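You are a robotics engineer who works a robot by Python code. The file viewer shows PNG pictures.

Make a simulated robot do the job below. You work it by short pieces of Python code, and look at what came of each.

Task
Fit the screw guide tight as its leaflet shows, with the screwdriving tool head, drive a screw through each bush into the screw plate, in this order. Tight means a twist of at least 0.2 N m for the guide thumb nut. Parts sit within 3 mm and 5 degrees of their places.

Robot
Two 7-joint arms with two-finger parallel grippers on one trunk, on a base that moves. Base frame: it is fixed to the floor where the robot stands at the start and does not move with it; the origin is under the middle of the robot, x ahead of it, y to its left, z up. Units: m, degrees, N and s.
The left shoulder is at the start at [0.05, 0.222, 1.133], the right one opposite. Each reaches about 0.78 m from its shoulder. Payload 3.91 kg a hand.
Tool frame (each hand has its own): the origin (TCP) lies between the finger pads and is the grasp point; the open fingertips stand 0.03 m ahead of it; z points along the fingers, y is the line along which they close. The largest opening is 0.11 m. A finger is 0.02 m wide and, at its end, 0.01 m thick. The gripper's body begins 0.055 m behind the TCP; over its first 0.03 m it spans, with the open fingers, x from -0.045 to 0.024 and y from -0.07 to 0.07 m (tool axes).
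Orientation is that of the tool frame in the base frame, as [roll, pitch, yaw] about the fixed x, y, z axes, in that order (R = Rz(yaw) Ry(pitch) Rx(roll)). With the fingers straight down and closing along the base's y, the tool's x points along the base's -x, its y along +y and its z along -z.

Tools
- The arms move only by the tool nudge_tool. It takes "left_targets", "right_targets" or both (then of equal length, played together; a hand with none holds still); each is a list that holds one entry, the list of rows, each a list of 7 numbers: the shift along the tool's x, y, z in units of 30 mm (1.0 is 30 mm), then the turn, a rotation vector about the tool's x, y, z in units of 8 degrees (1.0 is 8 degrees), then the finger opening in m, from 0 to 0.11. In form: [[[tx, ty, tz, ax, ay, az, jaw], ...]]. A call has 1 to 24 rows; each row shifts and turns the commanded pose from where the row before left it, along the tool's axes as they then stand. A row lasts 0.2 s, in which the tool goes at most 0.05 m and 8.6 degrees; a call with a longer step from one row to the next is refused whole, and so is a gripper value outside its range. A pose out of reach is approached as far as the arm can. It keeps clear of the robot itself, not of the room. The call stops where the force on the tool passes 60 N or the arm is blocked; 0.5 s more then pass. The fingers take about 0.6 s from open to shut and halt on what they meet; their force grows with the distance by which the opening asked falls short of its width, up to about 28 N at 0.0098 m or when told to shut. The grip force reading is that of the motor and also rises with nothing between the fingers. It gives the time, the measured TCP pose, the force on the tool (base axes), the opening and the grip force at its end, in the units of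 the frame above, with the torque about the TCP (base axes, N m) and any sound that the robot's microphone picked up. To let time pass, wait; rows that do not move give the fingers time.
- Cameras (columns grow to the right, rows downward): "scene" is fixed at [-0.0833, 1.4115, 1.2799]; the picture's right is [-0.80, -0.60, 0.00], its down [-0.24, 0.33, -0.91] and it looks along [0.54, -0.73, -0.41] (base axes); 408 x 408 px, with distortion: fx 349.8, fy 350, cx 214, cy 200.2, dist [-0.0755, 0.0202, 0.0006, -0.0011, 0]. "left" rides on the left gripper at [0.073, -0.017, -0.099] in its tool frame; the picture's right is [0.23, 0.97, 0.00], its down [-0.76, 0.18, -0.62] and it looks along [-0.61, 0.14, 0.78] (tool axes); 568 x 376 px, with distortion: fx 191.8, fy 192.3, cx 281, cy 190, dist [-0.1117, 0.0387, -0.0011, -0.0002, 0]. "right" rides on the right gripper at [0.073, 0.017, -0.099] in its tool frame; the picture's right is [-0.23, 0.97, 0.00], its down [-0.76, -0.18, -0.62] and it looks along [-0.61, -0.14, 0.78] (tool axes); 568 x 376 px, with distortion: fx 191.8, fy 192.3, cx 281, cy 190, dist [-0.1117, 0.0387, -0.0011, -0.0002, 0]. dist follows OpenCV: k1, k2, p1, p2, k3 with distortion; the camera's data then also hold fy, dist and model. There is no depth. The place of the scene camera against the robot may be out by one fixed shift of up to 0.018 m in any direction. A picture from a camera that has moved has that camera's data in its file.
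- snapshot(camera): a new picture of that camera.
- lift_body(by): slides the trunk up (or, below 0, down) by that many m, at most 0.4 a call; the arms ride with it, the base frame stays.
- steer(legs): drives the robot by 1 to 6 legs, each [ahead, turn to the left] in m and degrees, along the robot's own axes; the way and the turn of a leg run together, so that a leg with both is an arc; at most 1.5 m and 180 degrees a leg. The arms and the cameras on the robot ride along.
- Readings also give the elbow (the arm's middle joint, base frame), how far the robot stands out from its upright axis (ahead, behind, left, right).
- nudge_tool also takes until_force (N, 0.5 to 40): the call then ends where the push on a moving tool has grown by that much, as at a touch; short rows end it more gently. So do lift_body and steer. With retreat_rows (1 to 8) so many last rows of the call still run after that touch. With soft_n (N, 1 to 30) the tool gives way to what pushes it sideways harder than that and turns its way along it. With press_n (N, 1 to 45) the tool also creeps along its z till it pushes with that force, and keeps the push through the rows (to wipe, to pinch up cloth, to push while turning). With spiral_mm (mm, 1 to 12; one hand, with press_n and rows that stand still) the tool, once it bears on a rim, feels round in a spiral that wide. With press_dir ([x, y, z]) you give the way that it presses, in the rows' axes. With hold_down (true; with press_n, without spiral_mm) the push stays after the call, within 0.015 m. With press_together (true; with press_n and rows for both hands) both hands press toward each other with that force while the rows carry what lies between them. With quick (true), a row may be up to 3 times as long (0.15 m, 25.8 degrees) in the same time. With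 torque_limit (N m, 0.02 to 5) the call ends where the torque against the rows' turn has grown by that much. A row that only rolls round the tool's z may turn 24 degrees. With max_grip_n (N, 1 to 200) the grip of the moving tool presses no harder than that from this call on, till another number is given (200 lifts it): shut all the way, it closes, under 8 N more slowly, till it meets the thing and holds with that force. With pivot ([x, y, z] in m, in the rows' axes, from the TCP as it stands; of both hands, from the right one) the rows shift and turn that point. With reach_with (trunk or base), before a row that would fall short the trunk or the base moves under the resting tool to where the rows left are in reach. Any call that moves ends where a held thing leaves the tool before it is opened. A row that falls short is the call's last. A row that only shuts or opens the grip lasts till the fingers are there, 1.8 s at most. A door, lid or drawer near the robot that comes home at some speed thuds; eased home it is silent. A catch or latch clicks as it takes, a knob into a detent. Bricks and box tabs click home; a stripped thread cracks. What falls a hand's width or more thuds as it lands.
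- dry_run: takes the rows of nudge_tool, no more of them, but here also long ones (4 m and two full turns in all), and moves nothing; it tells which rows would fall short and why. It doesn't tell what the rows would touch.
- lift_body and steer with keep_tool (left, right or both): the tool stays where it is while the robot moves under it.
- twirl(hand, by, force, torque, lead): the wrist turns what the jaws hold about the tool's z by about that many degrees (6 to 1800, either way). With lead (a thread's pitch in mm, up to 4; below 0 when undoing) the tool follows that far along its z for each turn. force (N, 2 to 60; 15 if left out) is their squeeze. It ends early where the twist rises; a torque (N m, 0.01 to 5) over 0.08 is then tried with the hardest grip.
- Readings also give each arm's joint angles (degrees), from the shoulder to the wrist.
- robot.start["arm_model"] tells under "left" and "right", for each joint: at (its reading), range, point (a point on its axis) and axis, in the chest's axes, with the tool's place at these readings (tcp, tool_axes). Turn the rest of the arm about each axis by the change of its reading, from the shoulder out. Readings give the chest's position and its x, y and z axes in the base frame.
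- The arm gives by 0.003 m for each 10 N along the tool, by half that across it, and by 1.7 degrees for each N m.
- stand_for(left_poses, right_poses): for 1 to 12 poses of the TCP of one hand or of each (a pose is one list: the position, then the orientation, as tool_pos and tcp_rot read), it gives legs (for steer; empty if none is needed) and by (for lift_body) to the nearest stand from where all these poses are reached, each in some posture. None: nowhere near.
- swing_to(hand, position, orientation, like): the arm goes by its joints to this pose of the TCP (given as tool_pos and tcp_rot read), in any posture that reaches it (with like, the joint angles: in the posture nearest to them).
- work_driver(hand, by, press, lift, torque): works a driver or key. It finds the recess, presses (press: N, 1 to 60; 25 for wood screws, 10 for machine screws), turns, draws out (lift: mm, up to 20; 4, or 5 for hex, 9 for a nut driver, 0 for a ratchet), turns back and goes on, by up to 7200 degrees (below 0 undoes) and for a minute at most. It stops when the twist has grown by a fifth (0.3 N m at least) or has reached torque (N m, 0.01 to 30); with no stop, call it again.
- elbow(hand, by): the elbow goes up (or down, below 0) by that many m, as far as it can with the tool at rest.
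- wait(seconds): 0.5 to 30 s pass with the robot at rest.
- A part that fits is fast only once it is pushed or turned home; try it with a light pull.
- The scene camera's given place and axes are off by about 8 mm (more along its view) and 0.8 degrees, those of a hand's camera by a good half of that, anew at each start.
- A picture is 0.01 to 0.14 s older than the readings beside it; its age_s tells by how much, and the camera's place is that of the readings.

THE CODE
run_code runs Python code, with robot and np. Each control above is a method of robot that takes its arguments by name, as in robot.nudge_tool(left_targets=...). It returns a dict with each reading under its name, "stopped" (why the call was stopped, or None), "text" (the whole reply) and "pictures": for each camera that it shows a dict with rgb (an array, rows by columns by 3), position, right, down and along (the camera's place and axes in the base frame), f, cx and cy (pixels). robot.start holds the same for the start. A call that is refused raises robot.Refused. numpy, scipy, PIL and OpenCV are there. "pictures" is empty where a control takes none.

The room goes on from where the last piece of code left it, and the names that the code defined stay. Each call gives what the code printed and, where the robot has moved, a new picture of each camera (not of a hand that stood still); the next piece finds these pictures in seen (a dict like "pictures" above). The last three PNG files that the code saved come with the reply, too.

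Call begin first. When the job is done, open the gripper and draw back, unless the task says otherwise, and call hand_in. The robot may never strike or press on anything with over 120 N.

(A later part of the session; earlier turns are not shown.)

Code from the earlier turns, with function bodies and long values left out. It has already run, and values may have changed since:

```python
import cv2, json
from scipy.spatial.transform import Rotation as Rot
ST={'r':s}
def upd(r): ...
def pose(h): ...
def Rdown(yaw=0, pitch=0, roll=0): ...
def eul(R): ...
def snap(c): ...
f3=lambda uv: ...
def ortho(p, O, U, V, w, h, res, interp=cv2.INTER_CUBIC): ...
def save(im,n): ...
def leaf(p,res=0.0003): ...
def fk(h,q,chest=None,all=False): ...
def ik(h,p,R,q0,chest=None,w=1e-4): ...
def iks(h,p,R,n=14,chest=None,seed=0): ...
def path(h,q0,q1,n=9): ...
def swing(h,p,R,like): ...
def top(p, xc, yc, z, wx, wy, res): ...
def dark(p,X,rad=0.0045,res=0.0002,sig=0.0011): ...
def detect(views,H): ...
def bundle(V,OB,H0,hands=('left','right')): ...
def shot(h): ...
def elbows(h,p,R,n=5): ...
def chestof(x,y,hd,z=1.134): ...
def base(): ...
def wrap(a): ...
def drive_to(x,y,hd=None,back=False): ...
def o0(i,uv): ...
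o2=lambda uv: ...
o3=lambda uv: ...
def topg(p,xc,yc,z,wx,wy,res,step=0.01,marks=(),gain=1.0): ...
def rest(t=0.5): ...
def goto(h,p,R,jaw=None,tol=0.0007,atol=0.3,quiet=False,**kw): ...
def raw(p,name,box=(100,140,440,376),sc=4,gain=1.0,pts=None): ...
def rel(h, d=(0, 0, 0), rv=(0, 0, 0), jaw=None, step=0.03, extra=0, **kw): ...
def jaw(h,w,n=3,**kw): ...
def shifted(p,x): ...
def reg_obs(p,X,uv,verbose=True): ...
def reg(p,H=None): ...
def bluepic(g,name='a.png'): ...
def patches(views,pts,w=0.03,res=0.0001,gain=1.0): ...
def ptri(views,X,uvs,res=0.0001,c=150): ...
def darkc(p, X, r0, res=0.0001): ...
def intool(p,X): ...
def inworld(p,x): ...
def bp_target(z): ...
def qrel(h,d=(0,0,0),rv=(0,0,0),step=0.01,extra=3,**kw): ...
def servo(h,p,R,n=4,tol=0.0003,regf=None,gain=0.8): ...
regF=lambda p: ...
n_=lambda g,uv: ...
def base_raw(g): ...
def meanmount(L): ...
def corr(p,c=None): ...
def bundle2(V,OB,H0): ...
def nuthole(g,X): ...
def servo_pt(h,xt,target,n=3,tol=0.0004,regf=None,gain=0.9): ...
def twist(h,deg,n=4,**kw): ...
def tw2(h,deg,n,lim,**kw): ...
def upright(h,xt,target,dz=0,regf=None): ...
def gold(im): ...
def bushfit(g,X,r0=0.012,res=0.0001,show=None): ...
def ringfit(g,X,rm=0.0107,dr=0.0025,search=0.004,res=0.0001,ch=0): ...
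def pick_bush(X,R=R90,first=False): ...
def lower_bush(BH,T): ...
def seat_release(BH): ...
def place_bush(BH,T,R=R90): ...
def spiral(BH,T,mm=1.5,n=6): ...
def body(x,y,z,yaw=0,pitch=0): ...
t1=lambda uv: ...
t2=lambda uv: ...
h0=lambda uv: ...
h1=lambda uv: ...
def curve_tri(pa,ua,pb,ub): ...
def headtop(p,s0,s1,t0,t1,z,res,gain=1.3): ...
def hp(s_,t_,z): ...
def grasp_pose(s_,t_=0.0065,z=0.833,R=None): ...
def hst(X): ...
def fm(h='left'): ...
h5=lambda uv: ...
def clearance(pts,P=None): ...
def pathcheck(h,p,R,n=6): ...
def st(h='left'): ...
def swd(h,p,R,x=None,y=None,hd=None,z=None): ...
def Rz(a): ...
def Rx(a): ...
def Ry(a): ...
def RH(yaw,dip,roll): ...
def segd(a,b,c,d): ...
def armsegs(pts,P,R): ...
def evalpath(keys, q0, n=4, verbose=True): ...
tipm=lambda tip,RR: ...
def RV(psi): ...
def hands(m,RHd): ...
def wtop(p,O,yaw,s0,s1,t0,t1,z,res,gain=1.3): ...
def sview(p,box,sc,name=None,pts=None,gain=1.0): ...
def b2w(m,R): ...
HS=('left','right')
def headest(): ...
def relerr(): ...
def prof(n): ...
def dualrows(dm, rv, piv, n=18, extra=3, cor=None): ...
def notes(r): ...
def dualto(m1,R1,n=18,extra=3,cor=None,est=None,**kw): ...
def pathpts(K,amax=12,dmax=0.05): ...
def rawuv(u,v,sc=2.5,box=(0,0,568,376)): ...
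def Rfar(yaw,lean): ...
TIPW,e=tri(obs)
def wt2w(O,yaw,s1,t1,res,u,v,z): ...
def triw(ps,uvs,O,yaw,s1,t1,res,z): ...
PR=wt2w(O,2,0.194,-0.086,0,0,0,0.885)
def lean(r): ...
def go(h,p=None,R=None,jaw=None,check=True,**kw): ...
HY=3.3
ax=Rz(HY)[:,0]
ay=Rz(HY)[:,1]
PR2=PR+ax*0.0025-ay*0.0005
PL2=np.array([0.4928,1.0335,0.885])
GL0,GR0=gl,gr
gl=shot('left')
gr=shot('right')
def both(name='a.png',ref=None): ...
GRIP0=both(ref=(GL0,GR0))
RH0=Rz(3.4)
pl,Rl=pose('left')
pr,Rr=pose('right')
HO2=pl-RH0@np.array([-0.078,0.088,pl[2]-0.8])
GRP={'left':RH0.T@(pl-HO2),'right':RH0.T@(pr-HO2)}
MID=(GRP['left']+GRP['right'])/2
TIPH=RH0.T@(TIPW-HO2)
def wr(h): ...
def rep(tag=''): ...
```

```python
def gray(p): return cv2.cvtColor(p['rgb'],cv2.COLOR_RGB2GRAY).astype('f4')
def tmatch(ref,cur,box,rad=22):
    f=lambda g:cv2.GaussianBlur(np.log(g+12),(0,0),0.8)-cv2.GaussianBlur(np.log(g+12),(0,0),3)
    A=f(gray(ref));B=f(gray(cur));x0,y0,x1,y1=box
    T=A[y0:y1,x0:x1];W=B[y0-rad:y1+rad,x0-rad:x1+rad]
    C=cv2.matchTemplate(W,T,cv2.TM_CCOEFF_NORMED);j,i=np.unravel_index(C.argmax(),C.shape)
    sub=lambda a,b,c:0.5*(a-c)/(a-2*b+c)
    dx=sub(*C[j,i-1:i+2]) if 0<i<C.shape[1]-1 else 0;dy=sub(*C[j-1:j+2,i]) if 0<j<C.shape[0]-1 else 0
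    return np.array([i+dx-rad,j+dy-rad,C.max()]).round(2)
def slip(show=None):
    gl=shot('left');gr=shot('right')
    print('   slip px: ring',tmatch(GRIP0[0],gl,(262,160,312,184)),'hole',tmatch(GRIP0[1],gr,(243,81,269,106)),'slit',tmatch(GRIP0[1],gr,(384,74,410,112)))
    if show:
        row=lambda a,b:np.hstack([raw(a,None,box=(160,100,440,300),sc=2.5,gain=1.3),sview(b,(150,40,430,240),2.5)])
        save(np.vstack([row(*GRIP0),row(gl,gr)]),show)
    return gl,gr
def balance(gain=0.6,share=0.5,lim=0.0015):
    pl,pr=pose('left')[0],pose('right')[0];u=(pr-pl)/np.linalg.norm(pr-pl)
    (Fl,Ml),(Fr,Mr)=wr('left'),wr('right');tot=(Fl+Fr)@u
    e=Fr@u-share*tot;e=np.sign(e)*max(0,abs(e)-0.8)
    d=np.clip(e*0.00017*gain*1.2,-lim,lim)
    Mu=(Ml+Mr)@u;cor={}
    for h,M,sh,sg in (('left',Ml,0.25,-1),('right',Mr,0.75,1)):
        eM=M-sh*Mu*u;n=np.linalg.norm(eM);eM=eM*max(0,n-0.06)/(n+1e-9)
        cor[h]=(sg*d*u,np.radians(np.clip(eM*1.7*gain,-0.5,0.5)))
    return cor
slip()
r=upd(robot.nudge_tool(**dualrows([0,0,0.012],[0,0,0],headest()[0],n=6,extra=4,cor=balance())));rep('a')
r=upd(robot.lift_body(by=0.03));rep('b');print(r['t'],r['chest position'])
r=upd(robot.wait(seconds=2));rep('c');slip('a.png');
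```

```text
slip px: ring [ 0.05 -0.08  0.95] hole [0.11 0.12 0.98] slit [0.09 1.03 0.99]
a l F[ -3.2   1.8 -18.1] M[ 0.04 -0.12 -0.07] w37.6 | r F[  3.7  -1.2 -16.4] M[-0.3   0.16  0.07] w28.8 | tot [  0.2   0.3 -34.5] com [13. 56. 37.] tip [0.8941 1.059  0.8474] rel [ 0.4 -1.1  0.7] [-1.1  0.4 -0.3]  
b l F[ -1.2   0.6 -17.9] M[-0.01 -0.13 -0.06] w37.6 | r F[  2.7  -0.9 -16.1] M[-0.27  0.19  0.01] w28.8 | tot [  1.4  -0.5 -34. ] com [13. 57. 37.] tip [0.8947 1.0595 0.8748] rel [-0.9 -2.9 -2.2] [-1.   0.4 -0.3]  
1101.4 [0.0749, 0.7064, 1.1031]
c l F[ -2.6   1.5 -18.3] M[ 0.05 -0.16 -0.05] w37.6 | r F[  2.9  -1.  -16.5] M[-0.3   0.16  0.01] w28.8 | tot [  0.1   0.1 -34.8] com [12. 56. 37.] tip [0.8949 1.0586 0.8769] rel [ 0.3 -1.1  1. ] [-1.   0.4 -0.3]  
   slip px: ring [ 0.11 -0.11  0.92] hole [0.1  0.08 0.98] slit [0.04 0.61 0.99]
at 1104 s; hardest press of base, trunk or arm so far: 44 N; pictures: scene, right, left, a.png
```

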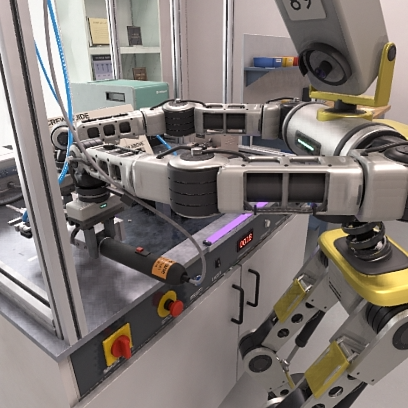

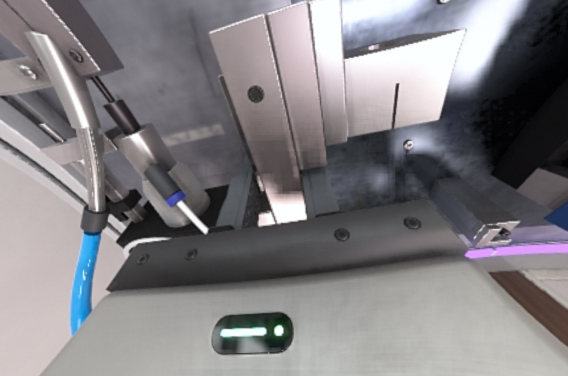

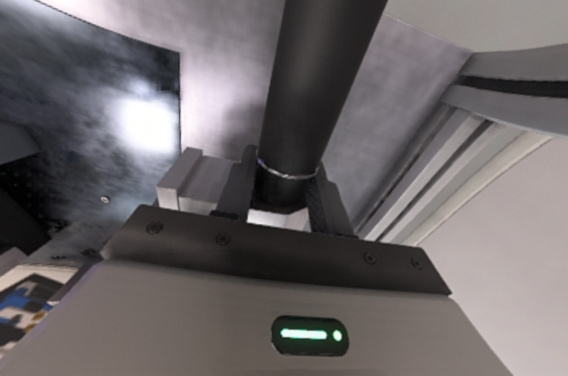

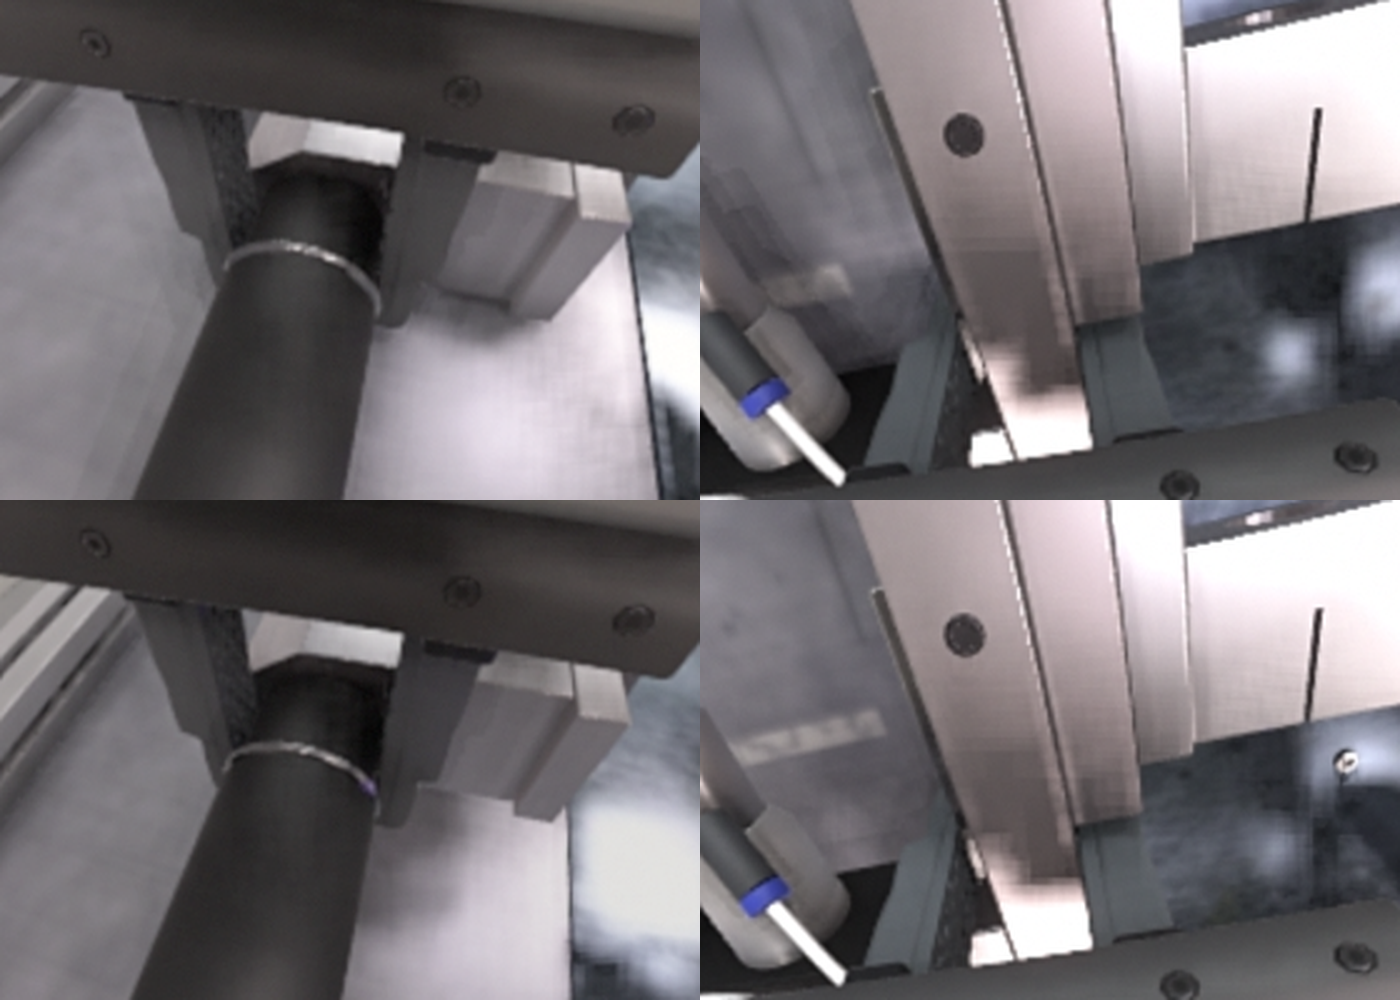

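```python
r=upd(robot.lift_body(by=0.06));rep('a');slip()
r=upd(robot.lift_body(by=0.065));rep('b');print(r['chest position'],r['trunk travel left (down, up)'])
r=upd(robot.nudge_tool(**dualrows([0,0,0.006],[0,0,0],headest()[0],n=4,extra=4,cor=balance(0.9))));rep('c');slip()
r=upd(robot.steer(legs=[[0,-10]],until_force=20));rep('d');print(r['t'],base())
r=upd(robot.wait(seconds=0.6));rep('e');slip('a.png');
```

```text
a l F[ -1.7   0.5 -18.6] M[ 0.04 -0.13 -0.07] w37.6 | r F[  3.7  -0.6 -16.3] M[-0.29  0.2   0.01] w28.8 | tot [  1.8  -0.3 -34.9] com [12. 56. 37.] tip [0.8946 1.0595 0.9349] rel [-1.   0.4  1.1] [-1.   0.5 -0.3]  
   slip px: ring [ 0.16 -0.13  0.91] hole [0.09 0.03 0.98] slit [0.05 0.4  0.99]
b l F[ -1.7   1.6 -19. ] M[ 0.02 -0.14 -0.07] w37.6 | r F[  2.7  -0.4 -17.2] M[-0.31  0.22 -0.01] w28.8 | tot [  0.7   0.9 -36.2] com [14. 57. 37.] tip [0.8952 1.0593 0.9996] rel [-0.9  0.2  0.8] [-1.   0.5 -0.3]  
[0.0747, 0.7059, 1.2309] [-0.474, 0.009]
c l F[ -0.4  -0.4 -18.9] M[ 0.07 -0.19  0.03] w37.5 | r F[  0.3   0.5 -16. ] M[-0.23  0.42 -0.01] w28.8 | tot [ -0.2  -0.  -34.9] com [15. 55. 37.] tip [0.894  1.0582 1.0089] rel [ 0.6 -0.3 -3.1] [-0.9  1.8 -0.2]  
   slip px: ring [-0.51 -0.04  0.92] hole [ 0.04 -0.29  0.97] slit [-0.13 -0.42  0.99]
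d l F[  3.2  -0.8 -19.8] M[ 0.02 -0.19  0.14] w37.6 | r F[ -3.8   0.4 -15.5] M[-0.15  0.46  0.07] w28.8 | tot [ -0.8  -0.4 -35.3] com [13. 56. 37.] tip [0.943  0.9118 1.0098] rel [ 0.5 -0.9 -3.8] [-0.9  1.8 -0.2]  
1111.4 [0.0708, 0.7048, 35.1]
e l F[  0.7  -0.5 -17.9] M[-0.1  -0.15 -0.14] w37.6 | r F[ -0.6   1.3 -16.9] M[-0.23  0.09 -0.1 ] w28.8 | tot [ -0.1   0.4 -34.8] com [12. 57. 37.] tip [0.9423 0.9106 1.0081] rel [-0.1 -1.6 -4.4] [-1.   1.9 -0.1]  
   slip px: ring [0.85 0.9  0.92] hole [ 0.11 -0.36  0.96] slit [-0.25 -1.3   0.96]
at 1112 s; hardest press of base, trunk or arm so far: 44 N; pictures: scene, right, left, a.png
```

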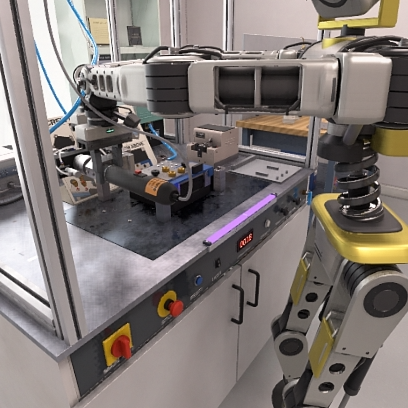

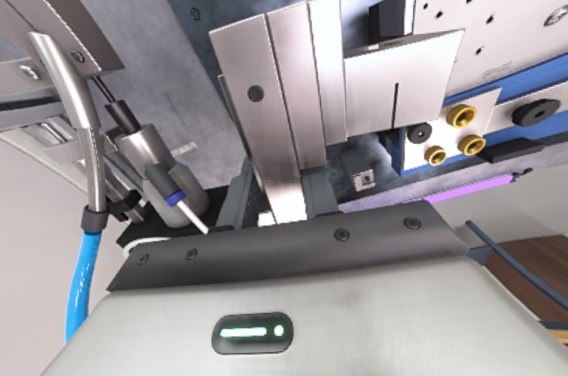

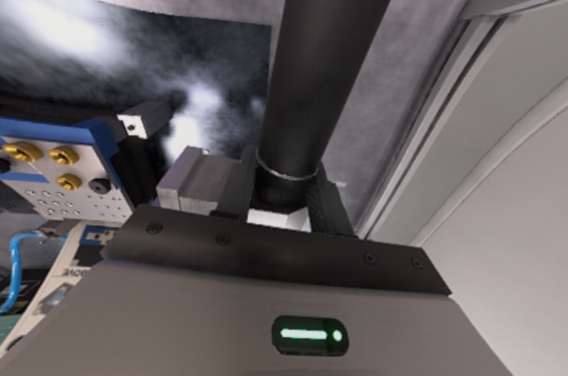

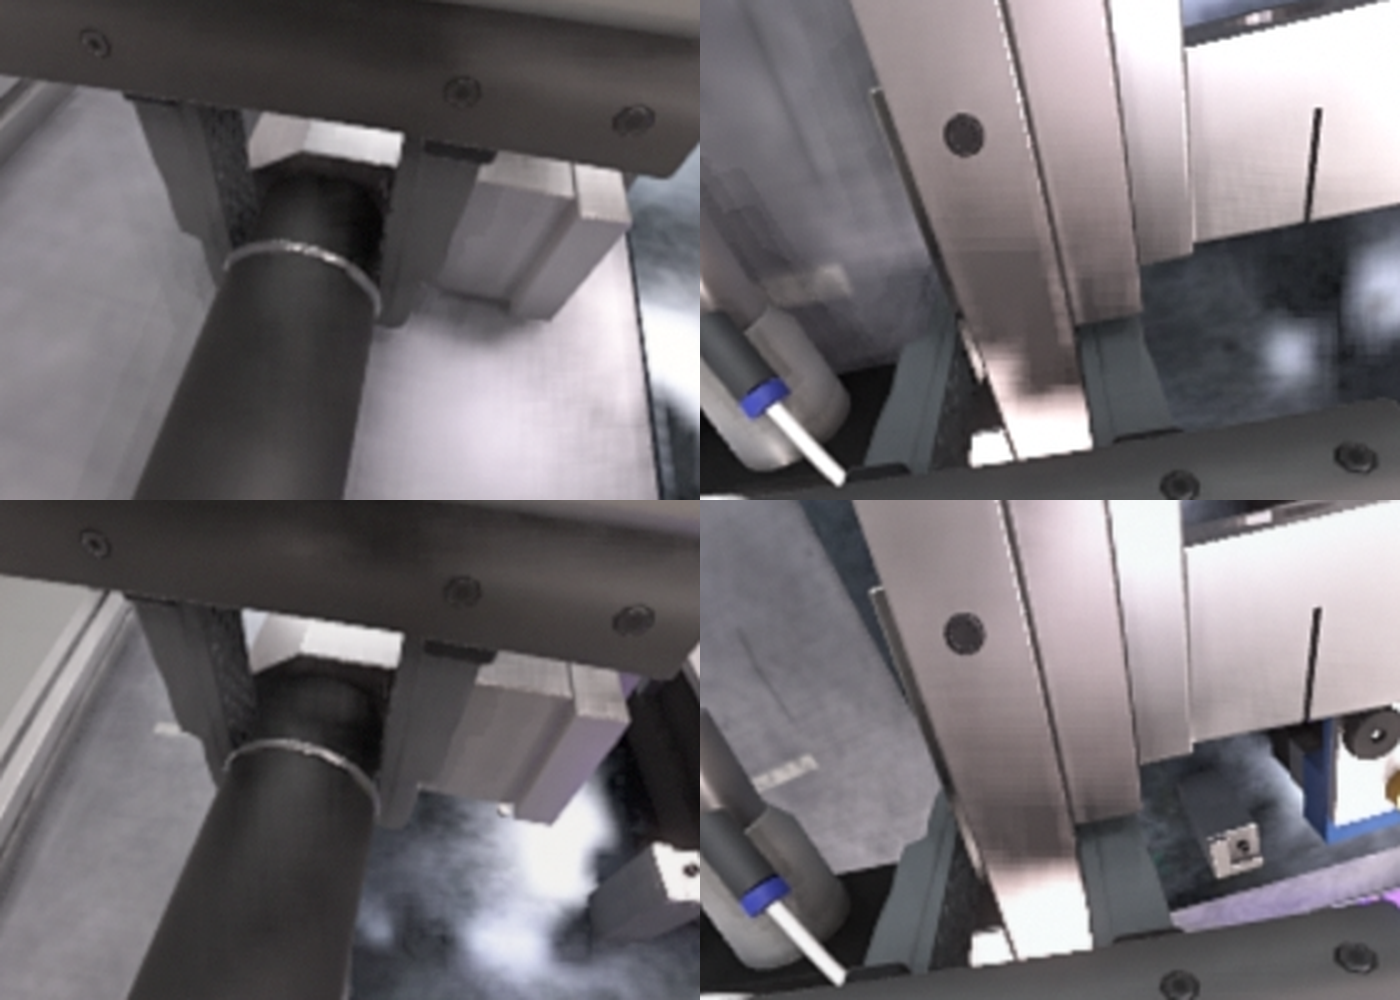

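```python
for k in range(2):
    r=upd(robot.steer(legs=[[0,-11.5]],until_force=20));rep('d');print(r['t'],base())
    r=upd(robot.wait(seconds=0.6));rep('e');slip('a.png')
m,R=headest();b=base();print(Rz(-b[2])@(m-[b[0],b[1],ST['r']['chest position'][2]]),Rot.from_matrix(Rz(-b[2])@R).as_euler('ZYX',degrees=True))
```

```text
d l F[ -3.2   0.9 -17.8] M[-0.06 -0.18 -0.09] w37.3 | r F[  2.2   0.  -16.7] M[-0.23  0.25  0.02] w28.8 | tot [ -0.9   0.9 -34.5] com [15. 57. 37.] tip [0.9664 0.732  1.0086] rel [ 0.6  0.4 -3.6] [-1.1  1.8 -0.3]  
1114.6 [0.0705, 0.7049, 23.4]
e l F[ -2.1  -0.2 -18.2] M[-0.04 -0.15 -0.14] w37.7 | r F[  2.3   0.3 -17.1] M[-0.16  0.07 -0.03] w28.8 | tot [ -0.   -0.3 -35.4] com [11. 54. 37.] tip [0.9656 0.7309 1.0077] rel [-0.3 -0.1 -4.7] [-1.1  1.9 -0.3]  
   slip px: ring [1.21 0.82 0.88] hole [ 0.28 -0.44  0.95] slit [-0.24 -1.19  0.96]
d l F[ -2.   -0.7 -18.2] M[-0.07 -0.12 -0.23] w37.7 | r F[  2.9   1.8 -17.1] M[-0.28  0.14 -0.13] w28.8 | tot [  0.9   0.3 -35.3] com [14. 58. 37.] tip [0.9535 0.5585 1.0077] rel [ 2.4  0.7 -4.4] [-1.4  1.7 -0.2]  
1118.0 [0.0719, 0.7045, 12.1]
e l F[ -2.4  -0.1 -17.8] M[-0.08 -0.15 -0.14] w37.7 | r F[  2.6   0.6 -17.1] M[-0.23  0.09 -0.11] w28.8 | tot [  0.    0.1 -34.9] com [13. 56. 37.] tip [0.9522 0.5569 1.0063] rel [ 1.4  0.2 -5.1] [-1.3  2.1 -0.2]  
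   slip px: ring [1.34 0.76 0.86] hole [ 0.4 -0.5  0.9] slit [-0.24 -1.17  0.96]
[ 0.5738 -0.1578 -0.2085] [-41.8954   0.448   -0.7511]
at 1120 s; hardest press of base, trunk or arm so far: 44 N; pictures: scene, right, left, a.png
```

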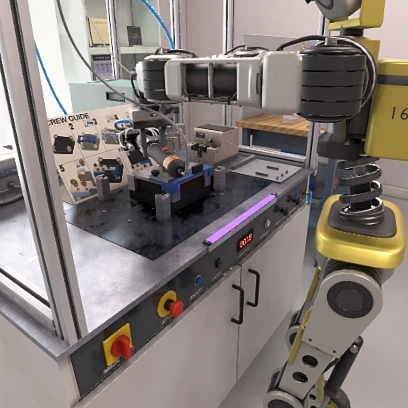

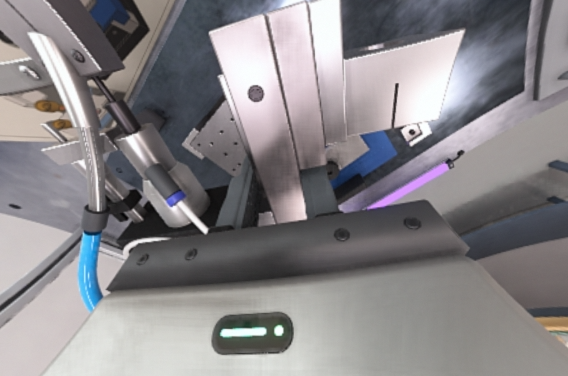

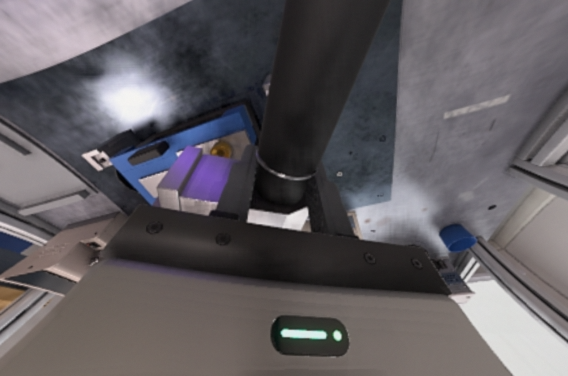

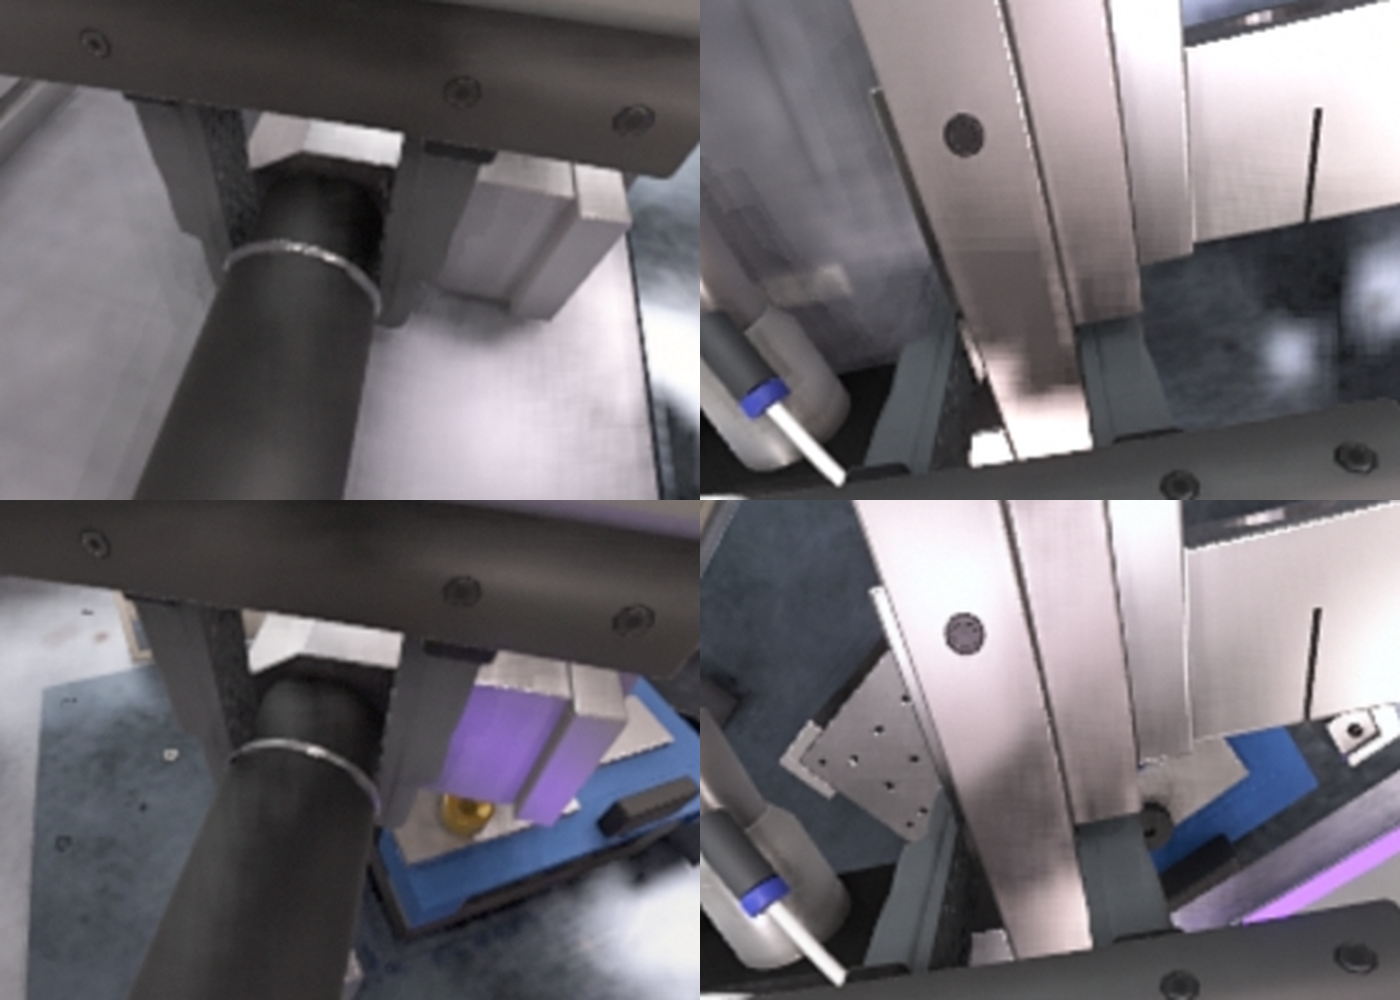

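```python
def slipv():
    gl=shot('left');gr=shot('right')
    return tmatch(GRIP0[0],gl,(262,160,312,184)),tmatch(GRIP0[1],gr,(243,81,269,106)),gl,gr
def w2b(m,R):
    b=base();return Rz(-b[2])@(m-[b[0],b[1],ST['r']['chest position'][2]]),Rz(-b[2])@R
KB=[w2b(*headest()),((0.50,-0.06,-0.16),RH(-62,8,25)),((0.50,-0.02,-0.09),RH(-78,28,58)),((0.53,-0.01,0.0),RH(-88,60,82)),((0.55,0.0,0.06),RH(-90,90,90))]
PB=pathpts(KB,amax=10,dmax=0.04);KW=[b2w(*k) for k in PB];print(len(KW))
last=[None]
def run(idx,K=None,n=18,maxs=2.5):
    K=KW if K is None else K
    for i in idx:
        r=dualto(*K[i],n=n,extra=4,cor=balance(0.7));rep(str(i))
        a,b,gl,gr=slipv();print('    slip',a,b,'q',np.round(r['left_joint angles']).astype(int),np.round(r['right_joint angles']).astype(int))
        jump=0 if last[0] is None else max(np.abs(a[:2]-last[0][0][:2]).max(),np.abs(b[:2]-last[0][1][:2]).max());last[0]=(a,b)
        if r['stopped'] or jump>maxs or lean(r)>9 or max(np.linalg.norm(wr(h)[0]) for h in HS)>24 or np.linalg.norm(wr('left')[0]+wr('right')[0]-[0,0,-35])>6: print('HALT');break
    row=lambda a,b:np.hstack([raw(a,None,box=(160,100,440,300),sc=2.5,gain=1.3),sview(b,(150,40,430,240),2.5)])
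    save(np.vstack([row(*GRIP0),row(gl,gr)]),'a.png')
run(range(0,4))
```

```text
18
0 l F[  2.3  -3.3 -17.9] M[-0.11 -0.24  0.02] w37.7 | r F[ -0.8  -0.2 -16.5] M[-0.28  0.18 -0.15] w28.8 | tot [  0.4  -0.4 -34.6] com [11. 59. 35.] tip [0.9183 0.5519 1.0191] rel [-0.5 -0.1 -5.4] [-1.4  2.4 -0.1]  
    slip [ 0.13 -0.    0.88] [ 0.59 -0.48  0.91] q [ 92  -3 -92  58  86 -90  14] [  92   32  -98   58   99  -81 -106]
1 l F[ -0.2  -4.  -17.3] M[ 0.03 -0.11 -0.12] w37.7 | r F[  1.6  -3.8 -16.8] M[-0.47 -0.16 -0.09] w28.8 | tot [ -0.3  -0.  -35. ] com [ 8. 60. 34.] tip [0.8805 0.5475 1.0298] rel [ 0.8 -0.6 -4.6] [-1.1  1.9 -0.2]  
    slip [ 0.02 -0.84  0.85] [ 0.63 -0.47  0.92] q [ 95   3 -94  70  84 -93  14] [ 94  40 -99  77  98 -72 -91]
2 l F[ -3.2  -5.  -16.1] M[-0.09 -0.1  -0.15] w37.7 | r F[  6.7  -6.5 -17.1] M[-0.43 -0.11 -0.16] w28.8 | tot [  0.   -0.4 -35.3] com [13. 60. 32.] tip [0.8417 0.5467 1.0321] rel [ 0.3 -0.1 -3.5] [-1.4  1.4 -0.3]  
    slip [-0.14 -1.68  0.83] [ 0.78 -0.36  0.94] q [ 99   6 -96  80  82 -96  14] [ 93  45 -98  90  94 -66 -78]
3 l F[  1.6  -8.8 -16.5] M[ 0.04 -0.05 -0.08] w37.7 | r F[  3.1  -6.3 -14.9] M[-0.46  0.03 -0.15] w28.8 | tot [ -0.5  -0.1 -35.1] com [11. 59. 30.] tip [0.8031 0.5494 1.0358] rel [ 1.2 -1.8 -5.6] [-1.8  2.2 -0.2]  
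    slip [ 0.38 -1.92  0.86] [ 0.79 -0.43  0.92] q [103  10 -97  88  79 -98  12] [ 92  49 -97 101  88 -59 -63]
at 1140 s; hardest press of base, trunk or arm so far: 44 N; pictures: scene, right, left, a.png
```

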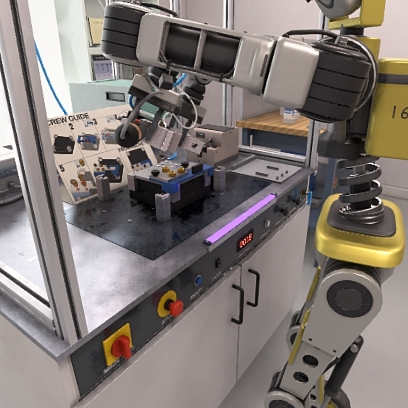

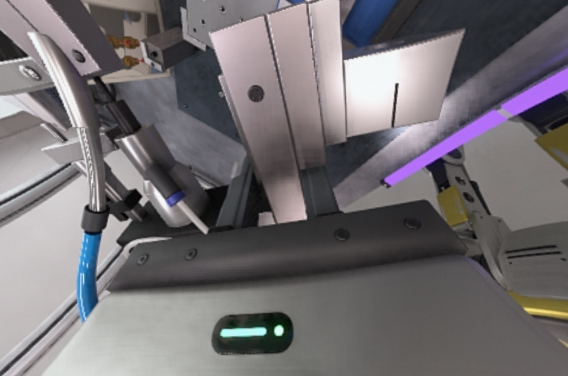

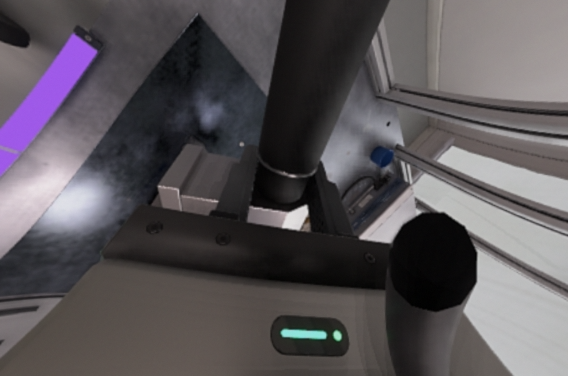

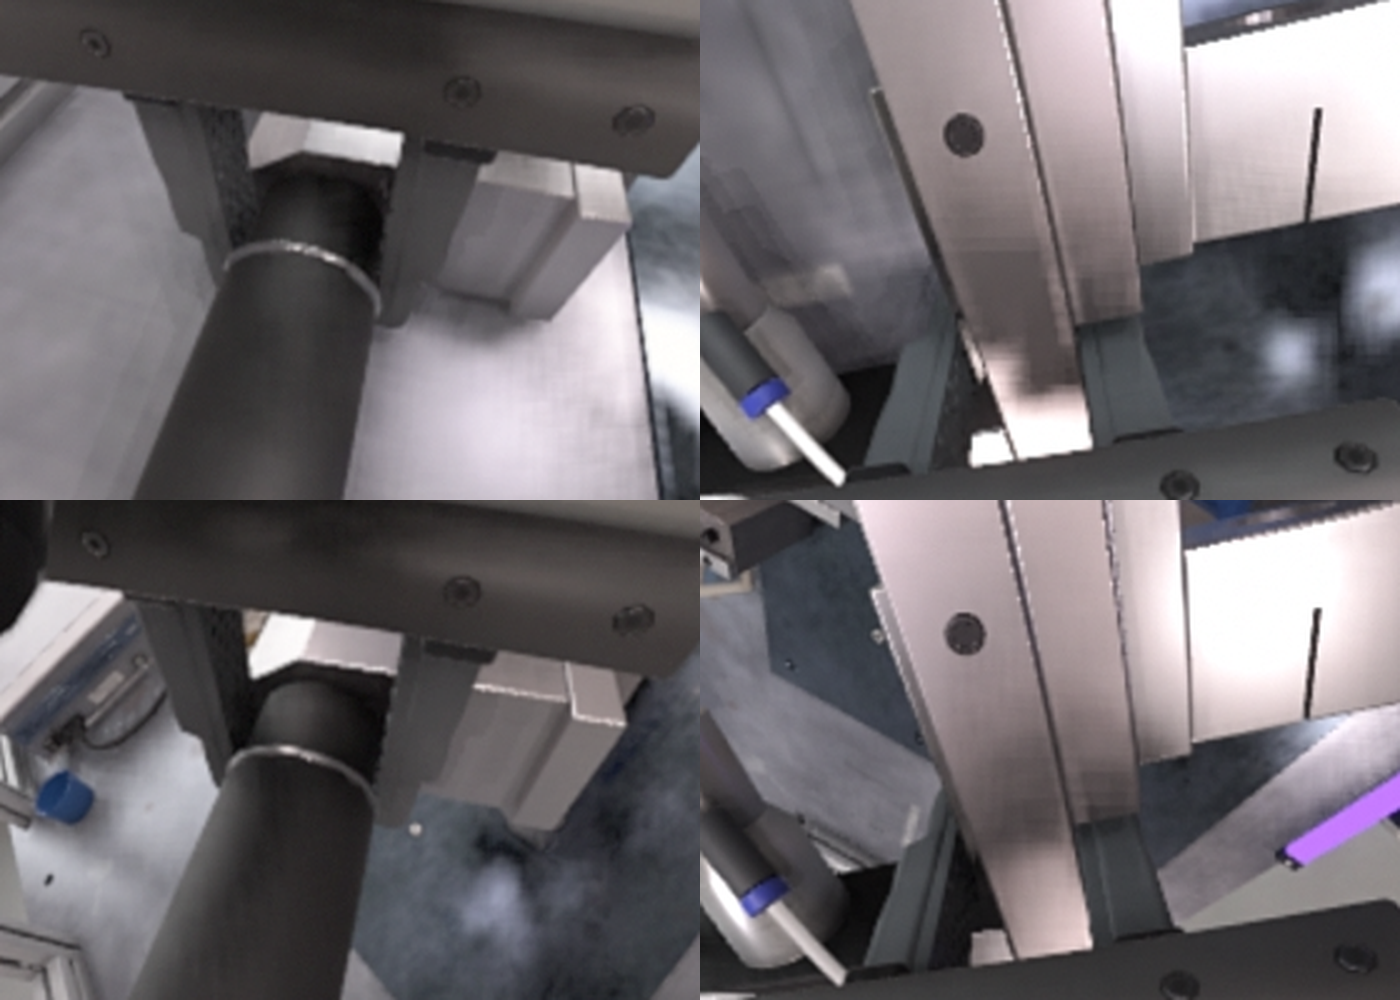

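```python
def wrc(h):
    F,M=wr(h);p,R=pose(h);r=R[:,2]*0.011;return p+r,F,M-np.cross(r,F)
def balance(gain=0.6,share=0.5,lim=0.0015):
    (pl,Fl,Ml),(pr,Fr,Mr)=wrc('left'),wrc('right');u=(pr-pl)/np.linalg.norm(pr-pl)
    tot=(Fl+Fr)@u
    e=Fr@u-share*tot;e=np.sign(e)*max(0,abs(e)-0.8)
    d=np.clip(e*0.00017*gain*1.2,-lim,lim)
    Mu=(Ml+Mr)@u;cor={};Rh=headest()[1]
    for h,M,F,sh,sg in (('left',Ml,Fl,0.3,-1),('right',Mr,Fr,0.7,1)):
        eM=M-sh*Mu*u;n=np.linalg.norm(eM);eM=eM*max(0,n-0.06)/(n+1e-9)
        cor[h]=(sg*d*u,np.radians(np.clip(eM*1.7*gain,-0.5,0.5)))
    return cor
run(range(4,9))
```

```text
4 l F[  2.7  -9.9 -15.1] M[-0.1  -0.13 -0.05] w37.7 | r F[  4.3  -8.5 -14.4] M[-0.35  0.06 -0.15] w28.8 | tot [ -0.1  -0.  -35.5] com [13. 58. 29.] tip [0.784  0.5411 1.036 ] rel [ 0.1 -0.2 -5. ] [-2.3  2.  -0.3]  
    slip [ 1.18 -2.03  0.87] [ 0.82 -0.48  0.92] q [106  10 -99  91  76 -99   8] [ 90  52 -96 108  80 -53 -52]
5 l F[  6.3 -13.1 -14.1] M[ 0.07 -0.08 -0.22] w37.7 | r F[  2.8  -8.2 -12.5] M[-0.54 -0.05 -0.14] w28.8 | tot [  0.    0.  -35.3] com [12. 58. 26.] tip [0.7659 0.5364 1.0366] rel [ 1.4 -0.3 -5.5] [-2.4  2.3 -0.6]  
    slip [ 1.01 -1.87  0.83] [ 0.79 -0.5   0.91] q [ 110    9 -101   93   72 -100    5] [ 88  54 -95 114  69 -47 -38]
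6 l F[  4.  -10.9 -13.1] M[-0.1  -0.11  0.05] w37.7 | r F[  7.3 -12.2 -10.1] M[-0.31  0.13  0.04] w28.8 | tot [  0.2   0.  -34.6] com [ 9. 56. 24.] tip [0.7493 0.5367 1.0338] rel [ 0.3 -1.7 -5.5] [-2.7  2.2 -0.9]  
    slip [ 0.98 -1.9   0.84] [ 0.71 -0.62  0.92] q [ 114    8 -103   96   69 -101    1] [ 84  55 -92 118  55 -44 -24]
7 l F[  7.  -12.4 -10.2] M[-0.18 -0.1   0.21] w37.7 | r F[  6.5 -12.5 -10.3] M[-0.38 -0.2  -0.06] w28.8 | tot [  0.2   0.1 -35. ] com [ 9. 55. 22.] tip [0.7283 0.536  1.0331] rel [-0.9 -0.2 -6.5] [-3.1  2.3 -0.4]  
    slip [ 1.23 -2.08  0.87] [ 0.64 -0.63  0.91] q [ 117    9 -105   99   65 -100   -3] [ 81  54 -92 122  39 -45  -6]
8 l F[  7.  -11.9  -9. ] M[-0.2  -0.16  0.11] w37.7 | r F[  9.5 -14.5  -7.4] M[-0.25 -0.01 -0.03] w28.8 | tot [ -0.1   0.1 -35.2] com [13. 54. 21.] tip [0.7121 0.5471 1.0222] rel [ 2.   0.4 -6. ] [-2.9  2.1 -0.4]  
    slip [ 1.34 -2.31  0.86] [ 0.78 -0.54  0.91] q [ 121    9 -107  102   60 -100   -7] [ 73  52 -87 124  22 -48   8]
at 1164 s; hardest press of base, trunk or arm so far: 44 N; pictures: scene, right, left, a.png
```

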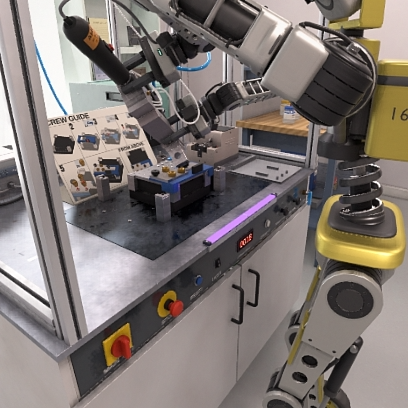

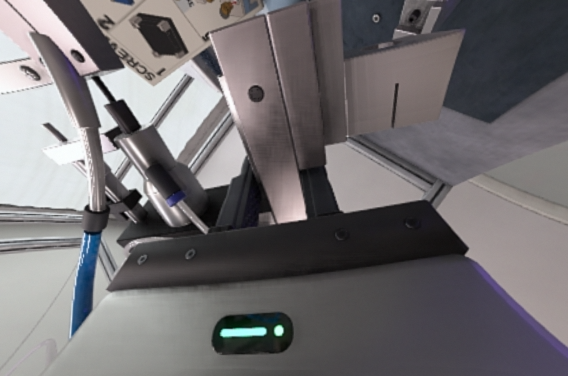

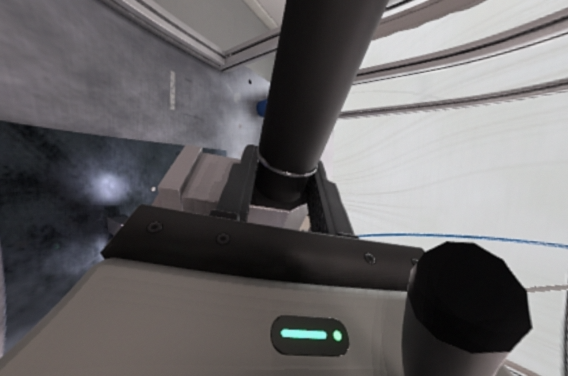

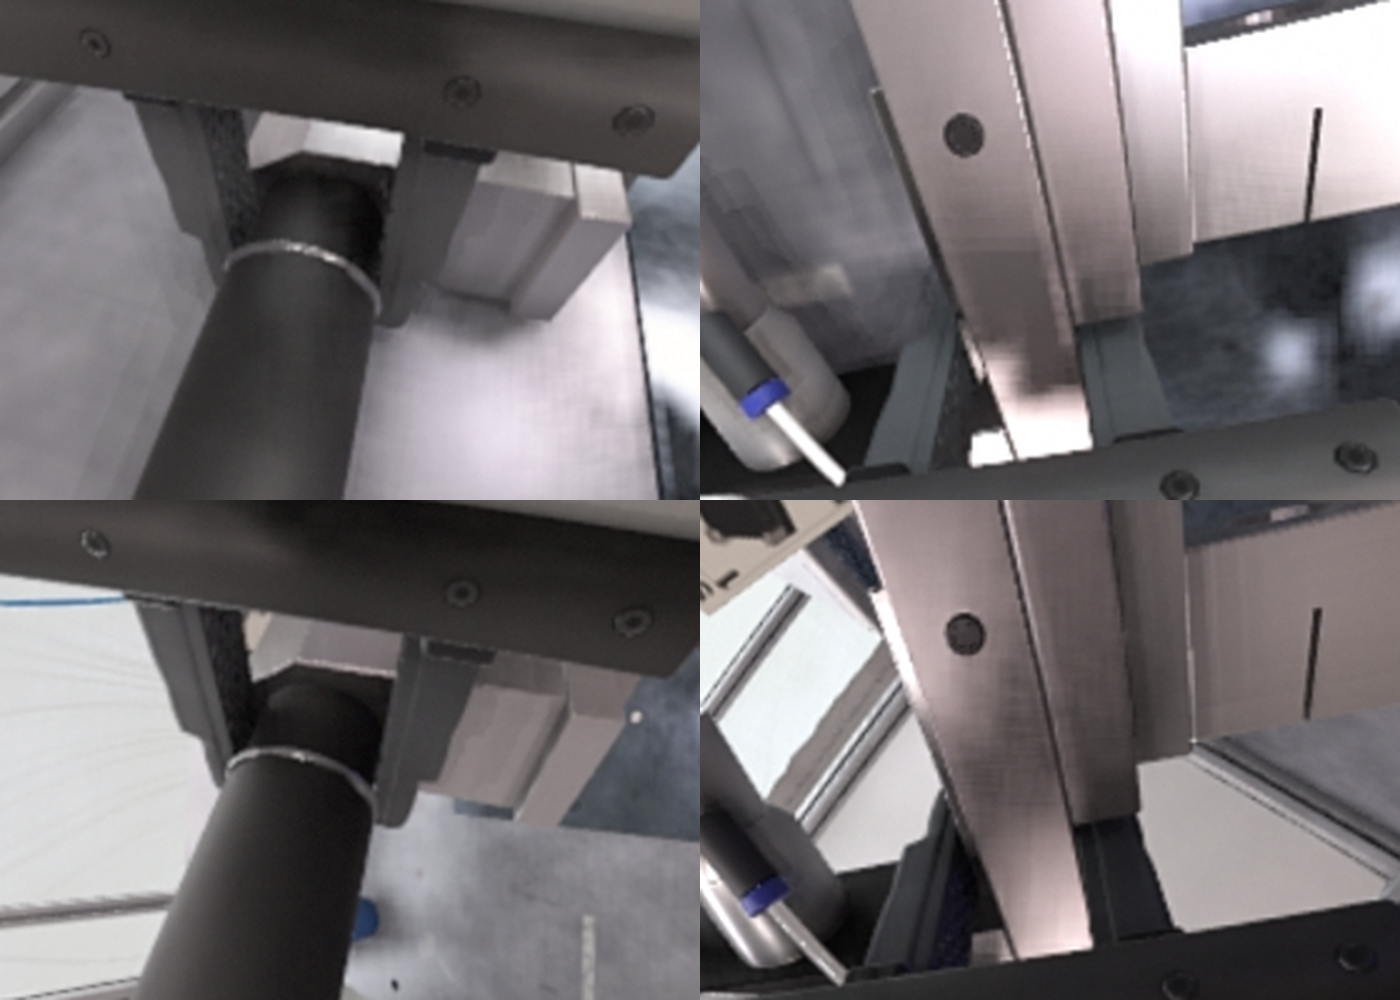

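```python
run(range(9,14))
```

```text
9 l F[  8.7 -11.7  -8.4] M[-0.01 -0.25  0.02] w37.7 | r F[ 10.3 -14.   -4.9] M[-0.32  0.21  0.1 ] w28.8 | tot [  0.    0.5 -34.6] com [13. 53. 20.] tip [0.6991 0.5519 1.0166] rel [-0.6 -0.8 -5.9] [-3.1  2.7 -0.5]  
    slip [ 1.39 -2.09  0.86] [ 0.76 -0.78  0.92] q [ 124    8 -108  102   58  -98  -14] [ 67  49 -82 125  12 -52  18]
10 l F[ 10.7 -11.2  -5.7] M[-0.2  -0.2   0.17] w37.7 | r F[ 11.9 -13.4  -5.2] M[-0.19 -0.15 -0.05] w28.8 | tot [  0.3   0.2 -35.1] com [14. 51. 21.] tip [0.6853 0.5638 1.0083] rel [-0.3 -1.2 -5.5] [-3.1  2.6 -0.2]  
    slip [ 1.39 -2.2   0.85] [ 0.79 -0.84  0.91] q [ 127    8 -109  102   54  -95  -22] [ 63  44 -79 124   4 -57  26]
11 l F[ 8.7 -8.  -5.8] M[-0.15 -0.19  0.1 ] w37.7 | r F[ 16.6 -14.7  -2.3] M[-0.08  0.09  0.07] w28.8 | tot [  0.4   0.4 -35. ] com [16. 52. 20.] tip [0.6735 0.5805 0.9969] rel [ 1.   0.4 -4.3] [-3.3  3.  -0.5]  
    slip [ 0.94 -1.98  0.86] [ 0.87 -0.99  0.9 ] q [ 130    7 -111  102   51  -92  -28] [ 59  39 -76 123  -5 -62  34]
12 l F[12.4 -9.5 -3.7] M[-0.02 -0.25  0.01] w37.7 | r F[ 15.6 -11.2  -1.7] M[-0.21  0.04 -0.14] w28.8 | tot [  0.3   0.6 -35.3] com [17. 52. 23.] tip [0.6639 0.6035 0.9924] rel [ 0.5 -1.5 -6.4] [-2.9  3.2 -0.9]  
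    slip [ 0.24 -1.99  0.85] [ 0.9  -0.94  0.91] q [ 132    7 -112  102   48  -88  -34] [ 57  32 -74 120 -13 -68  40]
13 l F[14.7 -7.9 -1.9] M[-0.02 -0.17  0.16] w37.7 | r F[15.3 -9.6 -0.8] M[-0.15 -0.07 -0.12] w28.8 | tot [  0.3   0.3 -34.9] com [17. 50. 25.] tip [0.6575 0.6252 0.9882] rel [-0.4 -1.7 -7.7] [-2.9  3.3 -1. ]  
    slip [ 0.08 -1.77  0.85] [ 0.9  -0.83  0.92] q [ 134    8 -113  102   45  -83  -40] [ 55  26 -72 116 -20 -72  45]
at 1187 s; hardest press of base, trunk or arm so far: 44 N; pictures: scene, right, left, a.png
```

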